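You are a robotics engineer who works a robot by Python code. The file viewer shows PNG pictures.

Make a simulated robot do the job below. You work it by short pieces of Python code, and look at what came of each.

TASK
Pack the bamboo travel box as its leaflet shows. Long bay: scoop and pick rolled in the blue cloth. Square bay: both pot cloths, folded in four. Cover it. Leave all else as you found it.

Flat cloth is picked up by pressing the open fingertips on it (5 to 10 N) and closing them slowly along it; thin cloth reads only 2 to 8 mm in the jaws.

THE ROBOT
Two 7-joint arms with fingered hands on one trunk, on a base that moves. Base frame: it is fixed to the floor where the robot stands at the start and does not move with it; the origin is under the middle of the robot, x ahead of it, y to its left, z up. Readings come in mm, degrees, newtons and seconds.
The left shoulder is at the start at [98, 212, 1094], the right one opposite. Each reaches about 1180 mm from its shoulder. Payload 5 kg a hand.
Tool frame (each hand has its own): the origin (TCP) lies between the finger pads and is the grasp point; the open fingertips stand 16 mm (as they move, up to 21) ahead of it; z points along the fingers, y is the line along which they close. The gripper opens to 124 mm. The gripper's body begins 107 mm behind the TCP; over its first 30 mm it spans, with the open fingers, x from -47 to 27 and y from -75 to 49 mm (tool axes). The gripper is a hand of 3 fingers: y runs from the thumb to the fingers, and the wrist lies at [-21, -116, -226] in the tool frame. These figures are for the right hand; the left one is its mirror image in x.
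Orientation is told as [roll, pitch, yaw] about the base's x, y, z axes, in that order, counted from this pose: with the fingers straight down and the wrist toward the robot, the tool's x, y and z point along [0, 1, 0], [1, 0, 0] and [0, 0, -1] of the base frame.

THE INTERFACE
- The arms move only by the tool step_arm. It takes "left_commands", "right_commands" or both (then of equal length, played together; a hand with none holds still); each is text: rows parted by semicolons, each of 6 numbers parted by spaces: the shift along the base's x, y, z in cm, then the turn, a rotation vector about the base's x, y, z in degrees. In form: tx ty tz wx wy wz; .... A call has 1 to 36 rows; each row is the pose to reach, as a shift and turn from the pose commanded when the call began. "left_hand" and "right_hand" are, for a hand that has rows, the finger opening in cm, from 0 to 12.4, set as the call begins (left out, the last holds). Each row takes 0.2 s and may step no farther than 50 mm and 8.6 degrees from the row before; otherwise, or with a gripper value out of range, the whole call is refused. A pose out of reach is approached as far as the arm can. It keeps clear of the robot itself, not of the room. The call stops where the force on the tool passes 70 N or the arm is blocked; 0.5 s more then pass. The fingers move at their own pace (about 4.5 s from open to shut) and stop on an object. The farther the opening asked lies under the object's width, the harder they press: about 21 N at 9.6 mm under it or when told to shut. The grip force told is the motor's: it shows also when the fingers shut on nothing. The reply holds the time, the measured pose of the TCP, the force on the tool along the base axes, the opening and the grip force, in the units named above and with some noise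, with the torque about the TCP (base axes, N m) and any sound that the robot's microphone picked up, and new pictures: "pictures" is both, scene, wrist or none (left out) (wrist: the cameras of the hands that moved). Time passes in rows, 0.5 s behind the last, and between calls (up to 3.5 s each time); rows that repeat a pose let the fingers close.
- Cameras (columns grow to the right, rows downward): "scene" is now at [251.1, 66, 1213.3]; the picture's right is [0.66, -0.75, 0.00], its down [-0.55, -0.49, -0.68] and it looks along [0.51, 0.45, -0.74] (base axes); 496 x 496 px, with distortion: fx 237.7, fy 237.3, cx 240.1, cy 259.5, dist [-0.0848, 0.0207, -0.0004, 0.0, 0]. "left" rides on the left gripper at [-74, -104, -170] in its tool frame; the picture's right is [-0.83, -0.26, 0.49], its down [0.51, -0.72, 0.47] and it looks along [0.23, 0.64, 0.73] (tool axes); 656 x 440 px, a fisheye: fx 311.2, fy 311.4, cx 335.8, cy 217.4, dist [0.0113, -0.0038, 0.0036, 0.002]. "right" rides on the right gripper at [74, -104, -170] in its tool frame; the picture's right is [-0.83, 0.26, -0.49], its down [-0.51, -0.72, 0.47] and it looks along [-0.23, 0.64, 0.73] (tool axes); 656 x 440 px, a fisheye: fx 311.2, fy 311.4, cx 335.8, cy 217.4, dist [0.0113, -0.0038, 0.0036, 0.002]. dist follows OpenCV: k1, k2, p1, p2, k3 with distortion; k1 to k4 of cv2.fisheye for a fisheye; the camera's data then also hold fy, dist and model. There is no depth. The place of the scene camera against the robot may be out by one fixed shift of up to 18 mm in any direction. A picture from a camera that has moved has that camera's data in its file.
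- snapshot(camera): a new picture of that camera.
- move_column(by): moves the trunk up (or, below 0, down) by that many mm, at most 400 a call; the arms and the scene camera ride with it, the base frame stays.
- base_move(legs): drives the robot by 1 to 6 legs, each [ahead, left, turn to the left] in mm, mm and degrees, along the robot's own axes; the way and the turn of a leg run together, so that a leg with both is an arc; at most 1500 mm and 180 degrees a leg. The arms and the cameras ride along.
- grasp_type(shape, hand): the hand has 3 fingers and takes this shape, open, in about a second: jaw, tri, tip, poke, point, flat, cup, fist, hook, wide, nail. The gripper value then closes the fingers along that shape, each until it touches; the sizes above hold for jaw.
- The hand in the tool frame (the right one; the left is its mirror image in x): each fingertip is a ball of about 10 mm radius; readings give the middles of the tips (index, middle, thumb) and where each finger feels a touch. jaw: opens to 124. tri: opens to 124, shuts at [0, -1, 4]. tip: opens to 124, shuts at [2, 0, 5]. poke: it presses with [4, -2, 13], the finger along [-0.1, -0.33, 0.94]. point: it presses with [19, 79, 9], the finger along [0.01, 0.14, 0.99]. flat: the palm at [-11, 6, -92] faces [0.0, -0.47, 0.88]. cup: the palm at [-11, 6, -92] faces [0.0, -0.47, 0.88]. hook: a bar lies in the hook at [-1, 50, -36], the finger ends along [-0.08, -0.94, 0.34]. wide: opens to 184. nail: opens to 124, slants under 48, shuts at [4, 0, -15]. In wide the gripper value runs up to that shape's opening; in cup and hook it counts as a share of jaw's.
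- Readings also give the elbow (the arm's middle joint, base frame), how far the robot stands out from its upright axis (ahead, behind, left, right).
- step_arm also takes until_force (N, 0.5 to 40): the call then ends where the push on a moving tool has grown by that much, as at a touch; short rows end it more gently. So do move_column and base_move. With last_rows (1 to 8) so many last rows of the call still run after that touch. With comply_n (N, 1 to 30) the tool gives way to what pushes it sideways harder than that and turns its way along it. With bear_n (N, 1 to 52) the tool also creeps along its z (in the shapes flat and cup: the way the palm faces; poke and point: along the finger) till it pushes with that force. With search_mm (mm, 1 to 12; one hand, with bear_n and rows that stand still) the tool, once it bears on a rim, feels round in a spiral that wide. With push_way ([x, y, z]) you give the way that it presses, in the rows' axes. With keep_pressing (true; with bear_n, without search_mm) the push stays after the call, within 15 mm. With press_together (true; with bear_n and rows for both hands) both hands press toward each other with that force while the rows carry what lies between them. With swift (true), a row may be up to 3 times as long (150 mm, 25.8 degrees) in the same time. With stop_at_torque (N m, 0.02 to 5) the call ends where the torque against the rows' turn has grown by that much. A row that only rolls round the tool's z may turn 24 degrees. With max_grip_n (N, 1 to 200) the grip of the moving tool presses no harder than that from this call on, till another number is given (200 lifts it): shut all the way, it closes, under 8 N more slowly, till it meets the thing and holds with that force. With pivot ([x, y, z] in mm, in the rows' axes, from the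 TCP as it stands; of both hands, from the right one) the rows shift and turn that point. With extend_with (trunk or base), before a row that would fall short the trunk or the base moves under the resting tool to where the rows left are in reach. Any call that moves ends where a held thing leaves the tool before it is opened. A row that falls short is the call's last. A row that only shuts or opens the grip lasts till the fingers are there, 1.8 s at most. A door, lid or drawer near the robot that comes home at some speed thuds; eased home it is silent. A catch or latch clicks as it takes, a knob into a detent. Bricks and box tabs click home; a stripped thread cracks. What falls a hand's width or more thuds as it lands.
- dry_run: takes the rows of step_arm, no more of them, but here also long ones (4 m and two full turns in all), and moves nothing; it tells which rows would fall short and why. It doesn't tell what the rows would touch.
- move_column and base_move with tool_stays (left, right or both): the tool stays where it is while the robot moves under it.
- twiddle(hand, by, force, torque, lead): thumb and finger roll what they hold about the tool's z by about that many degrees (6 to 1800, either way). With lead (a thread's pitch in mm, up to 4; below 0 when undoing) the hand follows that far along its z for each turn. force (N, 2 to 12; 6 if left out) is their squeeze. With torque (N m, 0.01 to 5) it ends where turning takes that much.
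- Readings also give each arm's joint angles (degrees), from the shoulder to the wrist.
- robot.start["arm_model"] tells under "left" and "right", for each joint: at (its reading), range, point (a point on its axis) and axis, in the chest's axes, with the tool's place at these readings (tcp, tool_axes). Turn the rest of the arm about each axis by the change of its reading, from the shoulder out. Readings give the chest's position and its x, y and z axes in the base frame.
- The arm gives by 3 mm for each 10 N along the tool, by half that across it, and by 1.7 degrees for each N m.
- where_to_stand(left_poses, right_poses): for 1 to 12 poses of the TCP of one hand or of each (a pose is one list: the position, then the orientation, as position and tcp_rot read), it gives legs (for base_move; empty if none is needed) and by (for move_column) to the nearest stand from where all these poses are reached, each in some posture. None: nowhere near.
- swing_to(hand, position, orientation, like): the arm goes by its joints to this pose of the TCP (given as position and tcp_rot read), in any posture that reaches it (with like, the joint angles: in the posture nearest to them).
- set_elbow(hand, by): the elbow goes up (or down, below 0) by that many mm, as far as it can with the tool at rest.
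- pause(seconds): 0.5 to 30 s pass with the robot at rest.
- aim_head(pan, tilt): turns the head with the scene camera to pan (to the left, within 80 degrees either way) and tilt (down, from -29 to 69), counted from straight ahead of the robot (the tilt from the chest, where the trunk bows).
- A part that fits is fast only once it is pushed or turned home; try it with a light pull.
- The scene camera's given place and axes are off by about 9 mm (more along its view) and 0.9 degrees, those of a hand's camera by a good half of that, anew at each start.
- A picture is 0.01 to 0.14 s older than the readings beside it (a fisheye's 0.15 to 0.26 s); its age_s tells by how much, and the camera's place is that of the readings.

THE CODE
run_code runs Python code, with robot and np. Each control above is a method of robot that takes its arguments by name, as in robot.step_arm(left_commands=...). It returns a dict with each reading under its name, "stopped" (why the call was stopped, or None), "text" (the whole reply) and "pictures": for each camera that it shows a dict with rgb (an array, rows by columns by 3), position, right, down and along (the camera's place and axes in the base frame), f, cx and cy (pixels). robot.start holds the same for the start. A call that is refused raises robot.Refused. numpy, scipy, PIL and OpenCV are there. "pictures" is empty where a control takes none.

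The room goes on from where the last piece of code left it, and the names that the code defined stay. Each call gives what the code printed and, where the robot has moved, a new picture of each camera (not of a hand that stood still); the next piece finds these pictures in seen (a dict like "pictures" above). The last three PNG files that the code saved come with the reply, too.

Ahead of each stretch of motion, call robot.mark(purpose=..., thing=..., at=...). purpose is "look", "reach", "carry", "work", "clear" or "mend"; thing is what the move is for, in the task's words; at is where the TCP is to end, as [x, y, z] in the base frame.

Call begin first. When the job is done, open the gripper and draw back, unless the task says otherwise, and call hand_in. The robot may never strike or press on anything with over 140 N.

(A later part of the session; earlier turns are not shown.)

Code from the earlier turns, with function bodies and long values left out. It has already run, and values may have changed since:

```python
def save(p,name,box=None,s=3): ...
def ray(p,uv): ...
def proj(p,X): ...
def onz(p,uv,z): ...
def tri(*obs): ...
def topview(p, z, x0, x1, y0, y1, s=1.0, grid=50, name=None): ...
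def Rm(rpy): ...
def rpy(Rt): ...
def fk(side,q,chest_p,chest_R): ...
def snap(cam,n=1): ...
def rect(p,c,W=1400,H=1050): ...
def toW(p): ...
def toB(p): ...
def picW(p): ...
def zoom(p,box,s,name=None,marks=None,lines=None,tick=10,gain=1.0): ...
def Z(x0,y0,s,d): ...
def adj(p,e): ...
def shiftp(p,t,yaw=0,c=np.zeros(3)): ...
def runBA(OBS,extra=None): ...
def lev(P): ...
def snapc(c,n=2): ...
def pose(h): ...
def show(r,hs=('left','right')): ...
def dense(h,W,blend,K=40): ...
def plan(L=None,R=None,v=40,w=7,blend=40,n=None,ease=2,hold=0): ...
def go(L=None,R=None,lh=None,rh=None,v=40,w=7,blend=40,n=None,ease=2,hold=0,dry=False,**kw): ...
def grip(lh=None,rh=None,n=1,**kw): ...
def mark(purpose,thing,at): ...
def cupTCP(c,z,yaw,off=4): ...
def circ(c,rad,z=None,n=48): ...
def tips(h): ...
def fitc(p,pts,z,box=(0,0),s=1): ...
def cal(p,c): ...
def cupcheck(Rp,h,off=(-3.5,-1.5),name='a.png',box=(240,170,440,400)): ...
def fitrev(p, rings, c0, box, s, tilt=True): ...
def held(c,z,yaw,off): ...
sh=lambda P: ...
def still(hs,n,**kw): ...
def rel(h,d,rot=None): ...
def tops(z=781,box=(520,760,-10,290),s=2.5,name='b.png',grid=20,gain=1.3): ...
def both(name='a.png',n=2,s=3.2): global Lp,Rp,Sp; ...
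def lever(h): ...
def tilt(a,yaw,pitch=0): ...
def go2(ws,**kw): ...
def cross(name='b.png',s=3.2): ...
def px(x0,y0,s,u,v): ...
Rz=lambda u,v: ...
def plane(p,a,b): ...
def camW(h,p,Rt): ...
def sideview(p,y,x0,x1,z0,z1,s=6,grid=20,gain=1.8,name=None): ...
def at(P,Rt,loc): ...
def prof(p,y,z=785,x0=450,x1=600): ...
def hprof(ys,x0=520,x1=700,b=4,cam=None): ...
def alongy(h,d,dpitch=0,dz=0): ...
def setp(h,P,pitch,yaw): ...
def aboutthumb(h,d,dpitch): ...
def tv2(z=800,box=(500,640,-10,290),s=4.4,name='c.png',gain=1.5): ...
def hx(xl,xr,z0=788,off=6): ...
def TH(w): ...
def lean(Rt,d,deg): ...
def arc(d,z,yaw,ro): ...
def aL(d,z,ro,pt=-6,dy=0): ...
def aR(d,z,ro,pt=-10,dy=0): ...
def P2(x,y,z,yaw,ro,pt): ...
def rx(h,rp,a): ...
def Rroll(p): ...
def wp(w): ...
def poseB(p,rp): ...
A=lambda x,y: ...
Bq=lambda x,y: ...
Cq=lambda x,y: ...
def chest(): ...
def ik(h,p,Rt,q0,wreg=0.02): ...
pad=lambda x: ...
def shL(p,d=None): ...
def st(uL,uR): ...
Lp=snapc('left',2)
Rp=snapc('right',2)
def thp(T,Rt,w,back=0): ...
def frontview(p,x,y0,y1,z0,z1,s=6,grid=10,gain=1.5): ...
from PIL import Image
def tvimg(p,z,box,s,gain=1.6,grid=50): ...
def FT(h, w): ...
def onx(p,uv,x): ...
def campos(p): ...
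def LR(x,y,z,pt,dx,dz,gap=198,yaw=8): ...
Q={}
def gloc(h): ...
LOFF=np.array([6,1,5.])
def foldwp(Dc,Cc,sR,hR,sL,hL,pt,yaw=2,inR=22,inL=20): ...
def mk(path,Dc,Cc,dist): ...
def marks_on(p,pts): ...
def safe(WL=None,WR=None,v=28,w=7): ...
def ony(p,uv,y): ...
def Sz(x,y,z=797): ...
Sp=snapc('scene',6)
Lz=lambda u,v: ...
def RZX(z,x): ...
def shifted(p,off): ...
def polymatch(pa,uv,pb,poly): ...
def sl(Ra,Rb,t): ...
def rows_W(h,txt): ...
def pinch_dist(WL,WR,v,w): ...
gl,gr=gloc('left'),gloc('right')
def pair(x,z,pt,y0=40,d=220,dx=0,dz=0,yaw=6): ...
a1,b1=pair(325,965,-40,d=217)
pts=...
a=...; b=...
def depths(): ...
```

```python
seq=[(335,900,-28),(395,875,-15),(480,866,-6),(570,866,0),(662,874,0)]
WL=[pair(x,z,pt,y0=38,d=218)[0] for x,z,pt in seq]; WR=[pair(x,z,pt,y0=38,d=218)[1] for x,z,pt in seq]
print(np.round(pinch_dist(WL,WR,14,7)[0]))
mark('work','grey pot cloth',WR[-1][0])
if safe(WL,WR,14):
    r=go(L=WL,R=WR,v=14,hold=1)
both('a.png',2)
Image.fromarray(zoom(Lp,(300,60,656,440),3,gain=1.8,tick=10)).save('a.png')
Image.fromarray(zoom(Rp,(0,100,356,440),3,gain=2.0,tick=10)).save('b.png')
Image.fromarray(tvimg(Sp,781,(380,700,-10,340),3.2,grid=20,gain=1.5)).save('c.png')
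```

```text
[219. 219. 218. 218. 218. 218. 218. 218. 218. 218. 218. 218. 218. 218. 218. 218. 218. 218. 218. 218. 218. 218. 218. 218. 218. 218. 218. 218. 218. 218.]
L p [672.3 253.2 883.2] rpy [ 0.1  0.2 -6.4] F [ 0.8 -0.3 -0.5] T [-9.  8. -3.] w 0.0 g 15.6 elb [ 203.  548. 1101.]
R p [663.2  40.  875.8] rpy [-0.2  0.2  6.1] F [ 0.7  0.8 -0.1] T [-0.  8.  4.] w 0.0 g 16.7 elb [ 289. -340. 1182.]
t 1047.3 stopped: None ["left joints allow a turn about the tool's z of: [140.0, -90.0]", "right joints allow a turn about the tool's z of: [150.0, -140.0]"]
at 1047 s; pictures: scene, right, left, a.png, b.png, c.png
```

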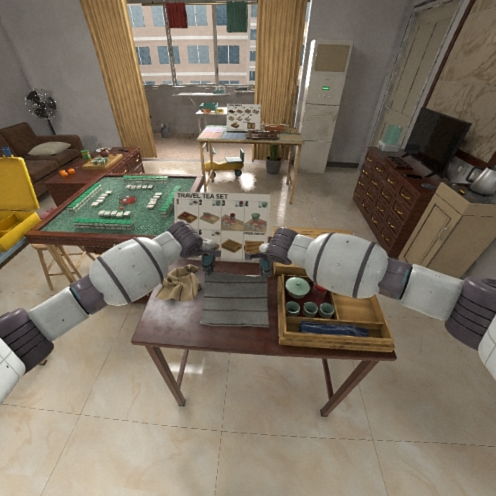

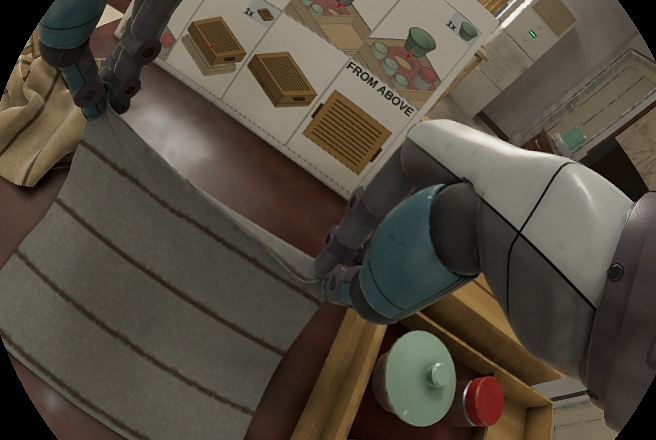

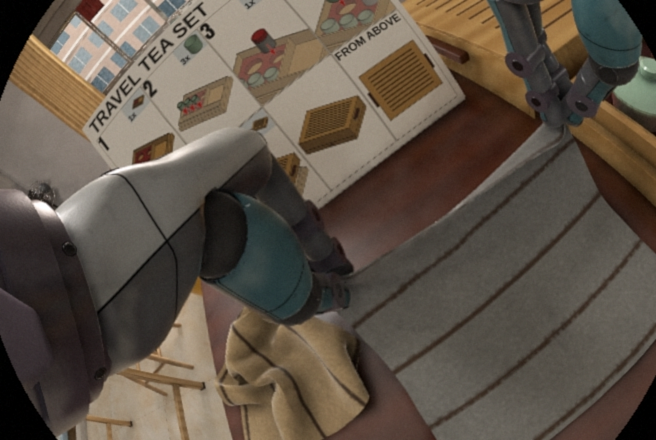

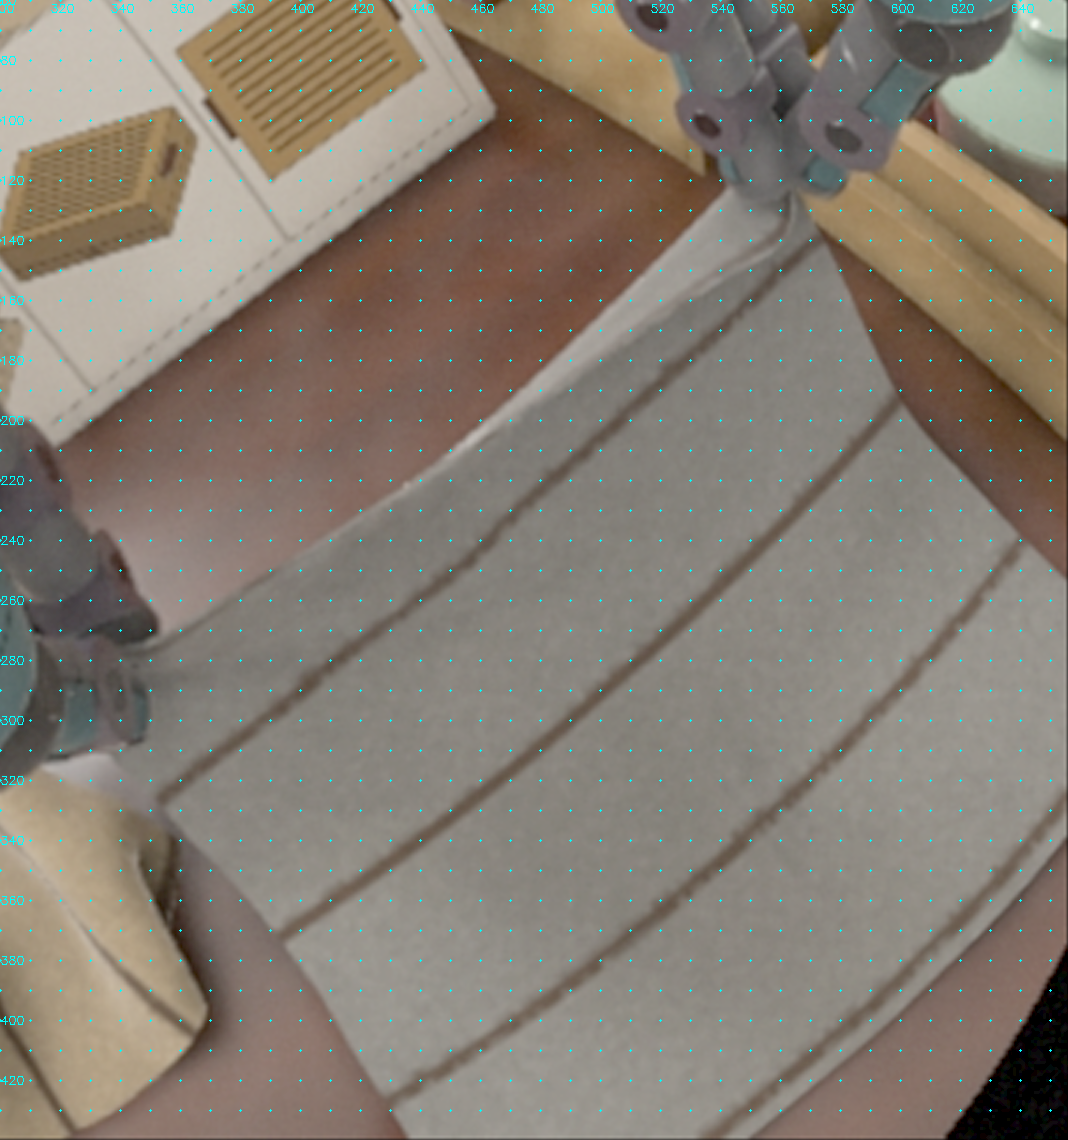

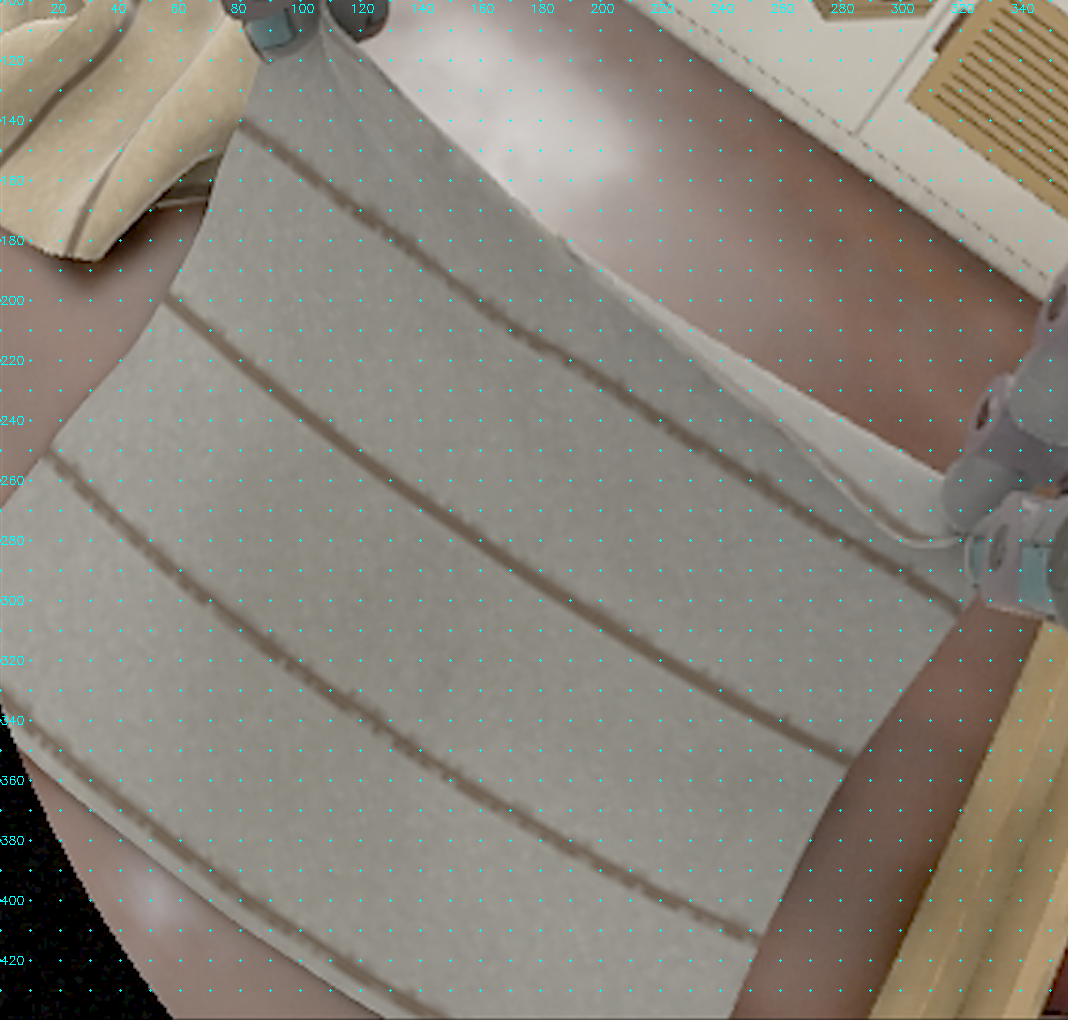

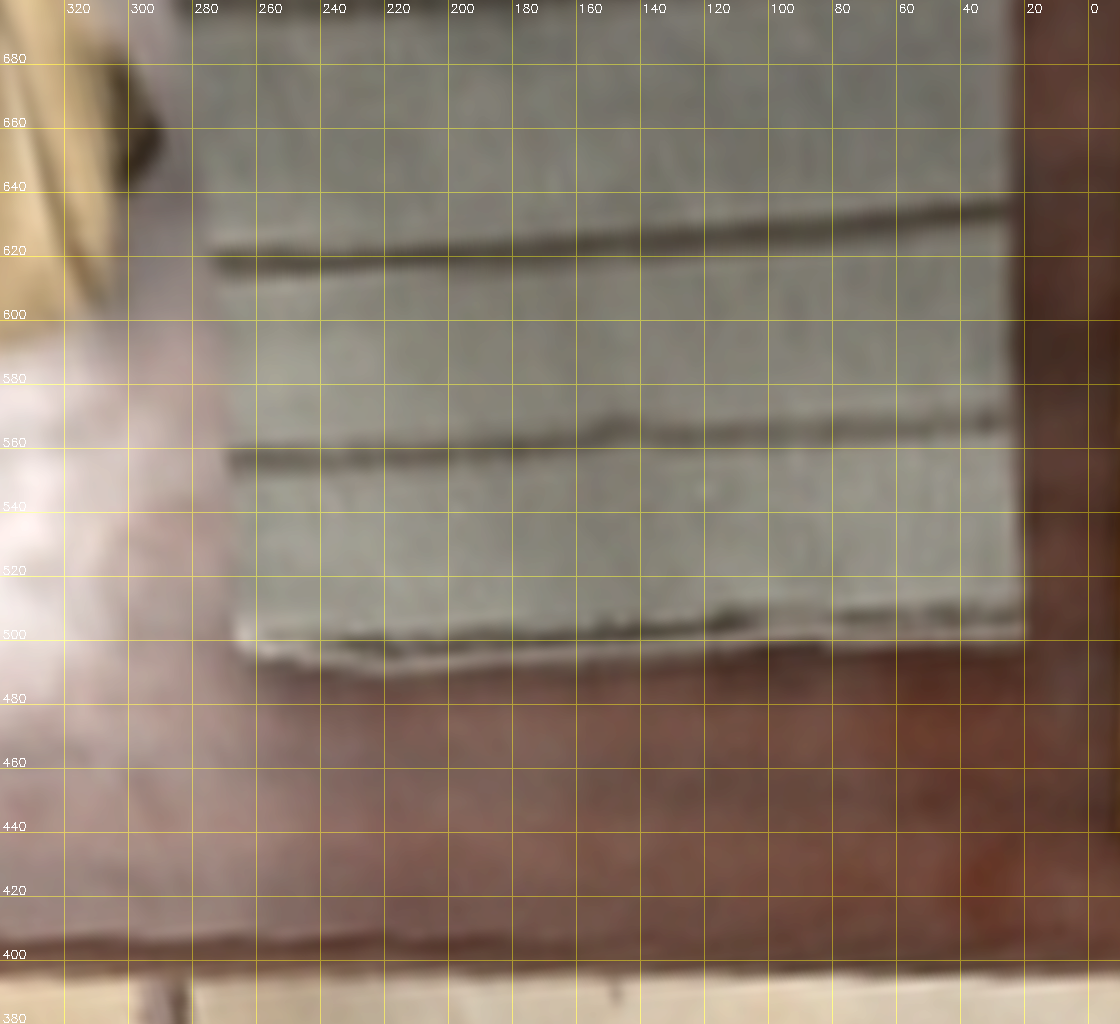

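```python
pts={'R2':((571.5,142),(321.5,305)),'R3':((600,192),(283.5,354)),'R4':((641,240),(252.5,414)),'L2':((353,326.5),(80,140)),'L3':((393.5,373.5),(55.5,198)),'L4':((429,427.5),(16.5,250.5))}
for k,(a,b) in pts.items():
    Q[k],e=st(a,b); print(k,Q[k],e)
depths()
gl,gr=gloc('left'),gloc('right')
def mk(path,Dc,Cc,dist,inR,inL):
    WL=[];WR=[]
    for sR,hR,sL,hL,pt,yaw in path:
        a,b,Ra,Rb=foldwp(Dc,Cc,sR,hR,sL,hL,pt,yaw,inR,inL)
        m=(a+b)/2; u=(b-a)/np.linalg.norm(b-a); a=m-u*dist/2; b=m+u*dist/2
        WR.append(at(a,Ra,gr)); WL.append(at(b+LOFF,Rb,gl))
    return WL,WR
path=[(145,98,145,98,-6,5),(112,95,112,95,-16,4),(78,78,78,78,-30,2),(50,54,50,54,-42,0)]
WL,WR=mk(path,(496,22),(483,262),218,9,13)
for a,b in zip(WL,WR): print(a[0],b[0])
mark('work','grey pot cloth',WR[-1][0])
if safe(WL,WR,12,6): r=go(L=WL,R=WR,v=12,w=6)
both('a.png',3)
Image.fromarray(np.hstack([Lp['rgb'],Rp['rgb']])).resize((1968,660),Image.LANCZOS).save('a.png')
Image.fromarray(tvimg(Sp,781,(420,700,-10,340),3.2,grid=20,gain=1.5)).save('b.png')
```

```text
R2 [657.6  28.9 832.9] [0.5 0.5]
R3 [616.   30.7 803.7] [0.5 0.5]
R4 [561.2  27.9 790.8] [0.9 0.9]
L2 [638.1 261.4 846.2] [0.2 0.2]
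L3 [601.  261.8 805. ] [0.5 0.5]
L4 [547.5 258.8 796.1] [0.3 0.3]
width 233.69507910950966 pinch dist 217.78346116048567
[663.7  37.3 873.5] lateral 10.1 along 40.6
[661.8 255.  874.2] lateral -6.7 along 36.6
[638.6 255.  887.5] [639.6  41.8 880.3]
[604.9 253.3 885.2] [606.3  40.  877.2]
[569.7 251.7 868.9] [571.9  38.1 859.9]
[540.5 250.2 845.2] [543.7  36.7 835.6]
L p [541.1 250.8 845.9] rpy [ -0.2 -42.2   0.1] F [0.6 0.2 0.9] T [  2.  22. -12.] w 0.0 g 16.0 elb [-19. 570. 989.]
R p [543.8  37.  837.5] rpy [  0.3 -42.4  -0.3] F [ 0.8 -1.  -0.8] T [ 5. -3. 25.] w 0.0 g 16.1 elb [ 170. -383. 1063.]
t 1050.7 stopped: None ["left joints allow a turn about the tool's z of: [110.0, -190.0]", "right joints allow a turn about the tool's z of: [170.0, -120.0]"]
at 1051 s; pictures: scene, right, left, a.png, b.png
```

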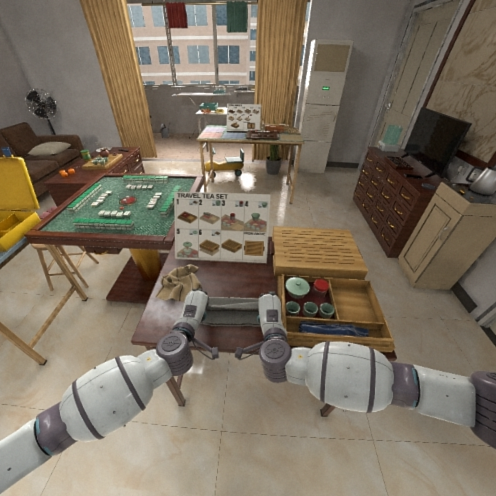

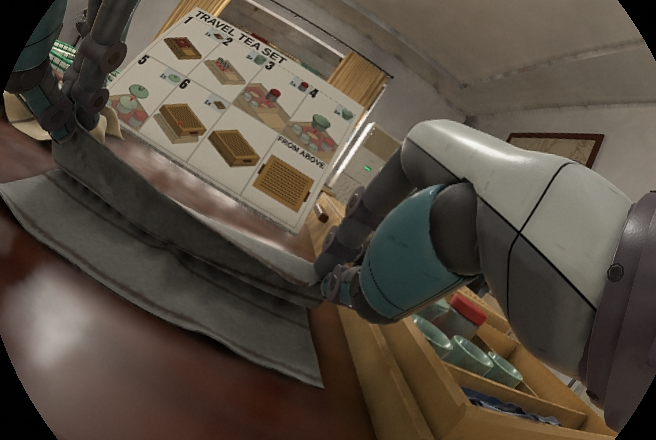

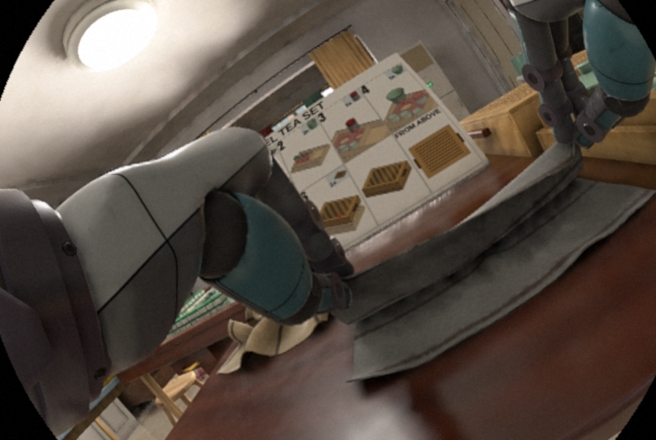

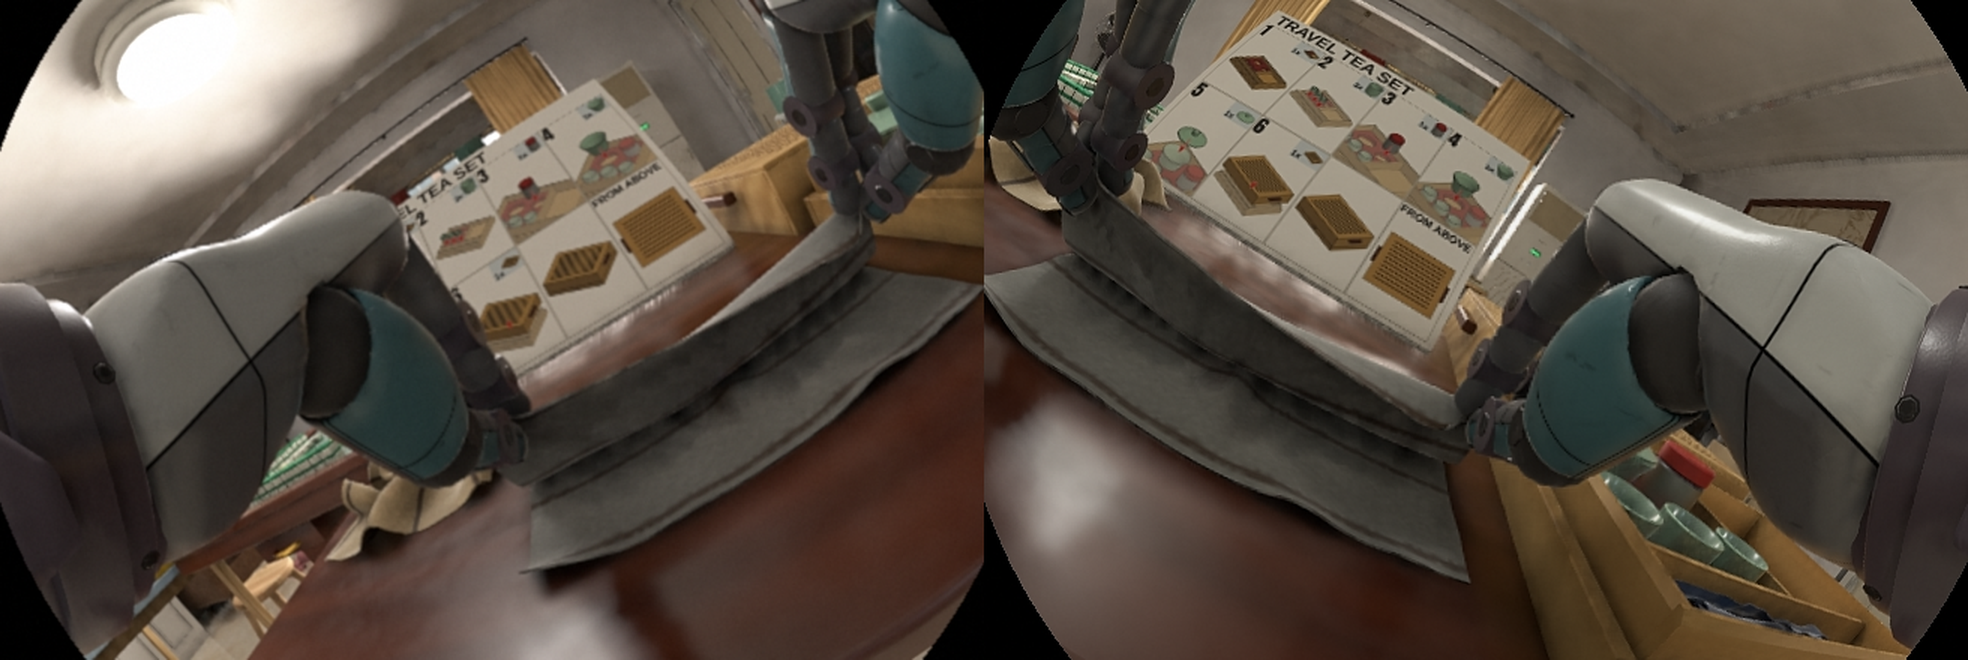

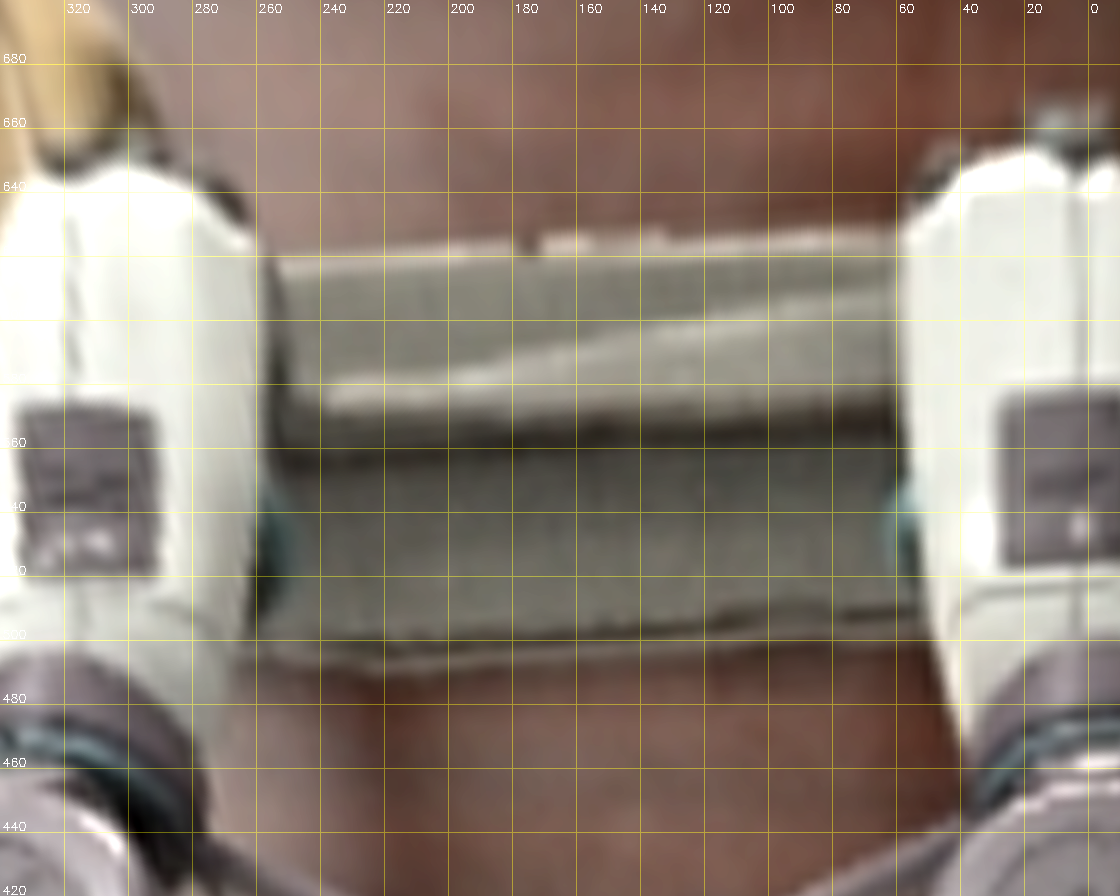

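```python
Dc=onz(Rp,(324,388),780); Cc=onz(Lp,(348,381),789)-LOFF; print(Dc,Cc,onz(Lp,(380,375),785.5)-LOFF)
WL,WR=mk([(34,40,36,40,-46,0),(25,27,28,26,-48,0)],(495,22),(482,261),218,9,13)
for a,b in zip(WL,WR): print(a[0],b[0])
```

```text
[494.9  20.5 780. ] [492.3 263.4 784. ] [490.3 242.1 780.5]
[525.1 249.  831.2] [526.6  35.3 821.5]
[516.9 248.5 817.2] [517.6  34.8 808.4]
at 1051 s; pictures: none, as the robot has not moved
```

```python
WL,WR=mk([(34,40,36,40,-46,0),(25,27,28,26,-48,0)],(495,22),(483,262),218,9,13)
mark('work','grey pot cloth',WR[-1][0])
if safe(WL,WR,10,6): r=go(L=WL,R=WR,v=10,w=6)
pr,Rr_=pose('right'); pl,Rl_=pose('left')
mark('clear','grey pot cloth',pr+[-45,0,50])
grip(lh=18,rh=18,n=3)
r=go(L=[(pl+[-16,22,1],Rl_),(pl+[-34,32,15],Rl_),(pl+[-45,32,65],Rm([0,-38,-4]))],R=[(pr+[-22,-4,2],Rr_),(pr+[-42,-4,18],Rr_),(pr+[-50,0,70],Rm([0,-38,4]))],v=14,blend=10)
both('a.png',3)
Image.fromarray(zoom(Lp,(350,140,650,380),4,gain=1.7,tick=10)).save('a.png')
Image.fromarray(tvimg(Sp,781,(420,700,-10,340),3.2,grid=20,gain=1.5)).save('b.png')
Image.fromarray(zoom(Rp,(30,150,330,380),4,gain=1.9,tick=10)).save('c.png')
```

```text
L p [517.8 248.7 816.5] rpy [  0.  -47.7   0. ] F [1.  0.1 0.7] T [ -0.  19. -12.] w 0.0 g 16.2 elb [-54. 555. 973.]
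R p [517.3  35.7 807.5] rpy [ -0.1 -47.7   0.1] F [ 1.1 -1.1 -1. ] T [ 3. -8. 28.] w 0.0 g 15.8 elb [ 151. -377. 1043.]
t 1052.5 stopped: None ["left joints allow a turn about the tool's z of: [130.0, -100.0]", "right joints allow a turn about the tool's z of: [170.0, -120.0]"]
L p [517.6 248.5 815.9] rpy [ -0.1 -47.7   0. ] F [0.8 0.4 0.8] T [ -0.  17. -15.] w 19.5 g 0.1 elb [-54. 555. 973.]
R p [517.4  35.3 807.7] rpy [ -0.1 -47.7   0.1] F [ 1.4 -1.2  2.1] T [ 4. -8. 24.] w 19.3 g 0.0 elb [ 151. -377. 1043.]
t 1054.4 stopped: None ["left joints allow a turn about the tool's z of: [130.0, -100.0]", "right joints allow a turn about the tool's z of: [170.0, -120.0]"]
L p [472.2 281.1 881.7] rpy [ -0.  -38.2  -3.6] F [0.6 0.7 0.6] T [ -5.  14. -19.] w 19.6 g 0.0 elb [ -54.  641. 1045.]
R p [467.1  36.2 876.7] rpy [  0.2 -38.1   3.9] F [ 1.  -0.7 -0.9] T [ 6. -5. 20.] w 18.0 g 0.1 elb [ 150. -424. 1084.]
t 1056.8 stopped: None ["left joints allow a turn about the tool's z of: [100.0, -170.0]", "right joints allow a turn about the tool's z of: [170.0, -120.0]"]
at 1057 s; pictures: scene, right, left, a.png, b.png, c.png
```

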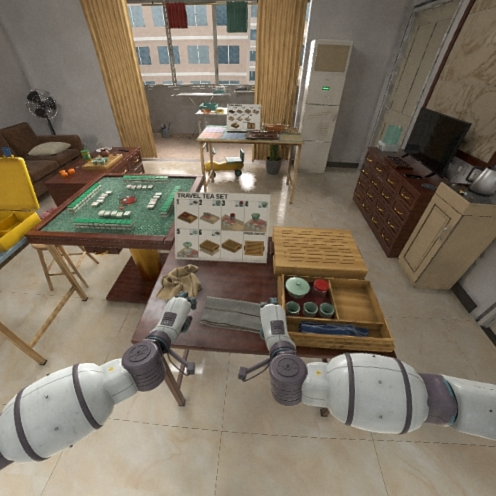

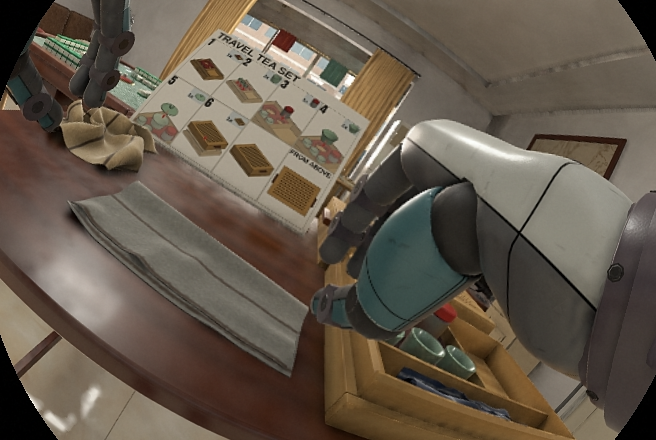

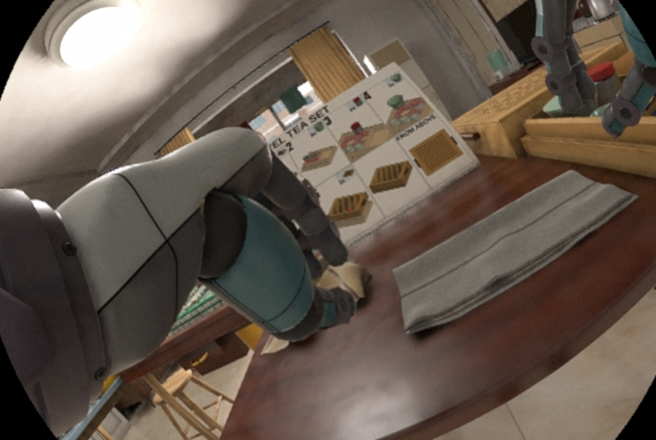

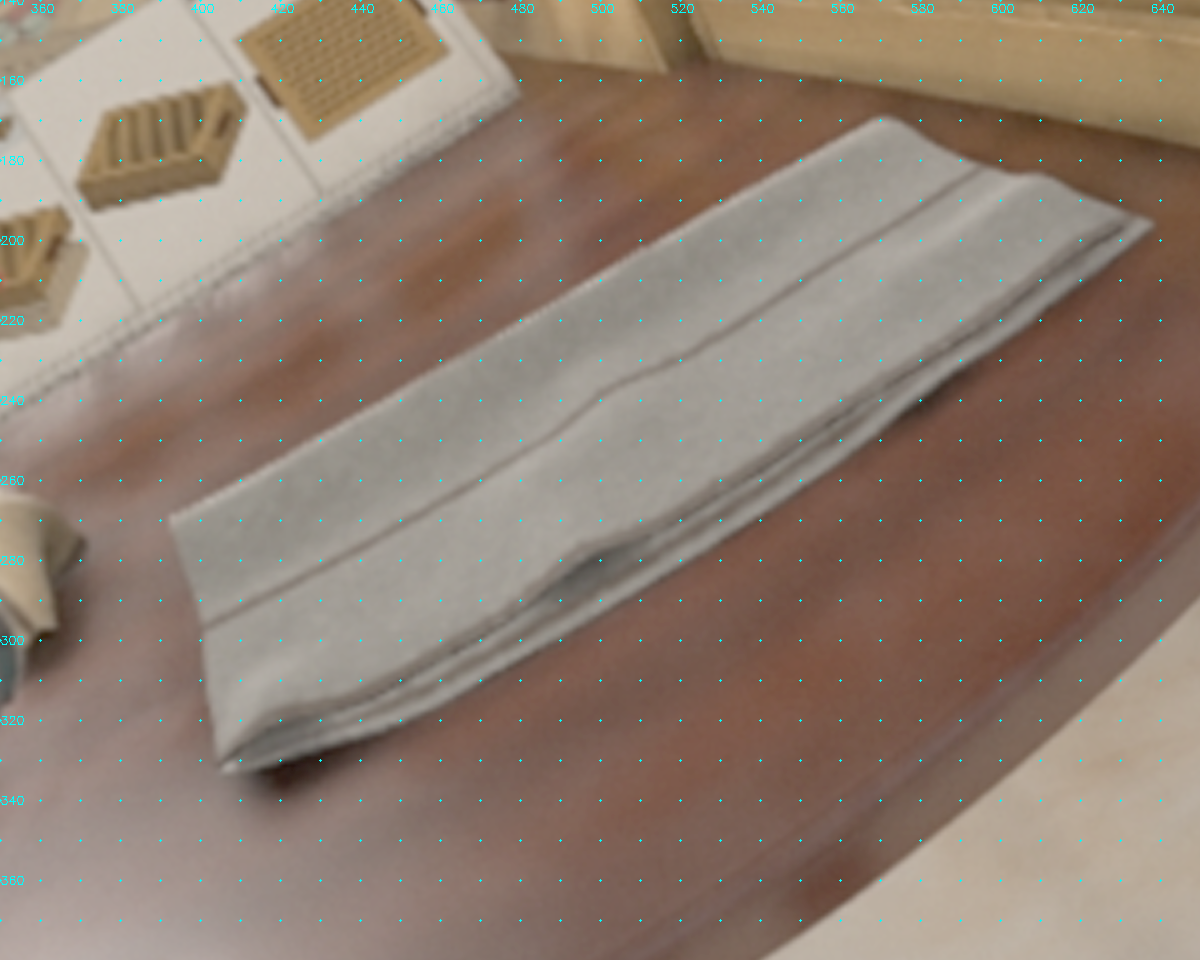

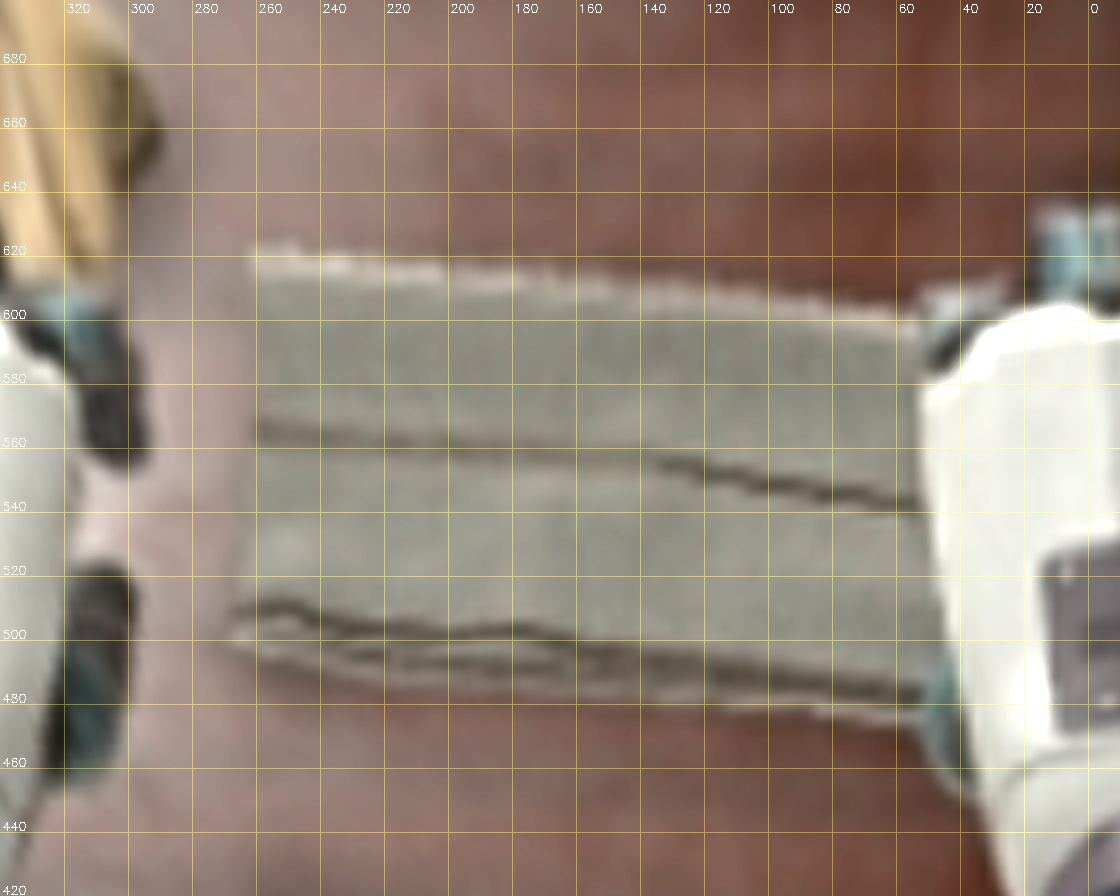

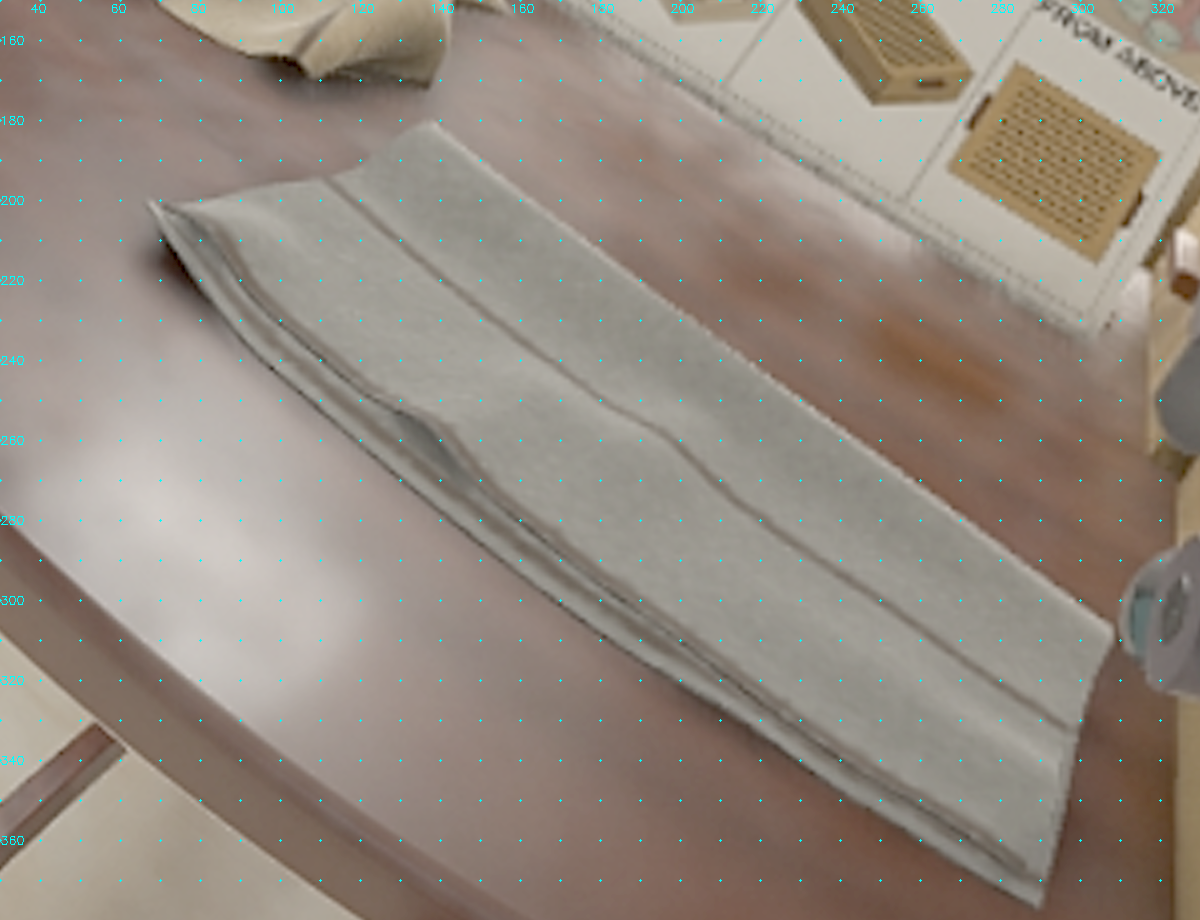

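```python
print(pose('left'), pose('right'))
both('a.png',3)
```

```text
(array([472.2, 281.1, 881.7]), array([[ 0.1,  0.8,  0.6],
       [ 1. , -0. , -0. ],
       [ 0. ,  0.6, -0.8]])) (array([467.1,  36.2, 876.7]), array([[-0.1,  0.8,  0.6],
       [ 1. ,  0.1,  0. ],
       [ 0. ,  0.6, -0.8]]))
at 1057 s; pictures: a.png
```

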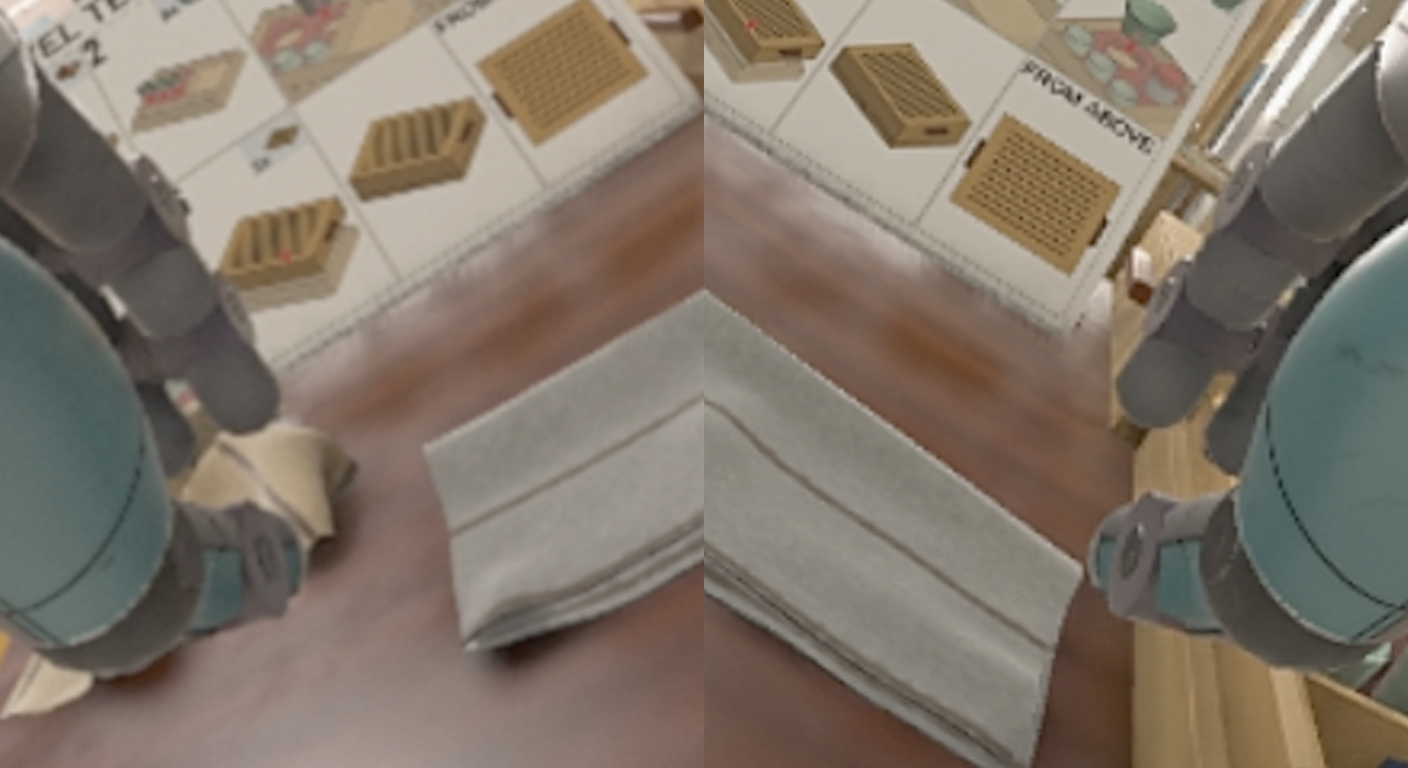

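```python
Image.fromarray(np.hstack([zoom(Lp,(0,0,656,440),1.2,gain=1.4,tick=0),zoom(Rp,(0,0,656,440),1.2,gain=1.4,tick=0)])).save('a.png')
Image.fromarray(zoom(Sp,(0,0,496,496),2.2,gain=1.3,tick=0)).save('b.png')
Image.fromarray(tvimg(Sp,785,(380,850,-420,500),1.5)).save('c.png')
for k,(a,b) in dict(nl=((405,332),(67,200)),nr=((638,196),(290,376)),fl=((392,269),(138,180)),fr=((571,169),(308,308))).items():
    print(k,st(a,b))
```

```text
nl (array([476.1, 259.3, 798. ]), array([0.8, 0.8]))
nr (array([462.6,  21.3, 782.7]), array([1.3, 1.3]))
fl (array([585.1, 253. , 803.9]), array([0.4, 0.4]))
fr (array([571.4,  12.9, 789.9]), array([1.3, 1.3]))
at 1057 s; pictures: a.png, b.png, c.png
```

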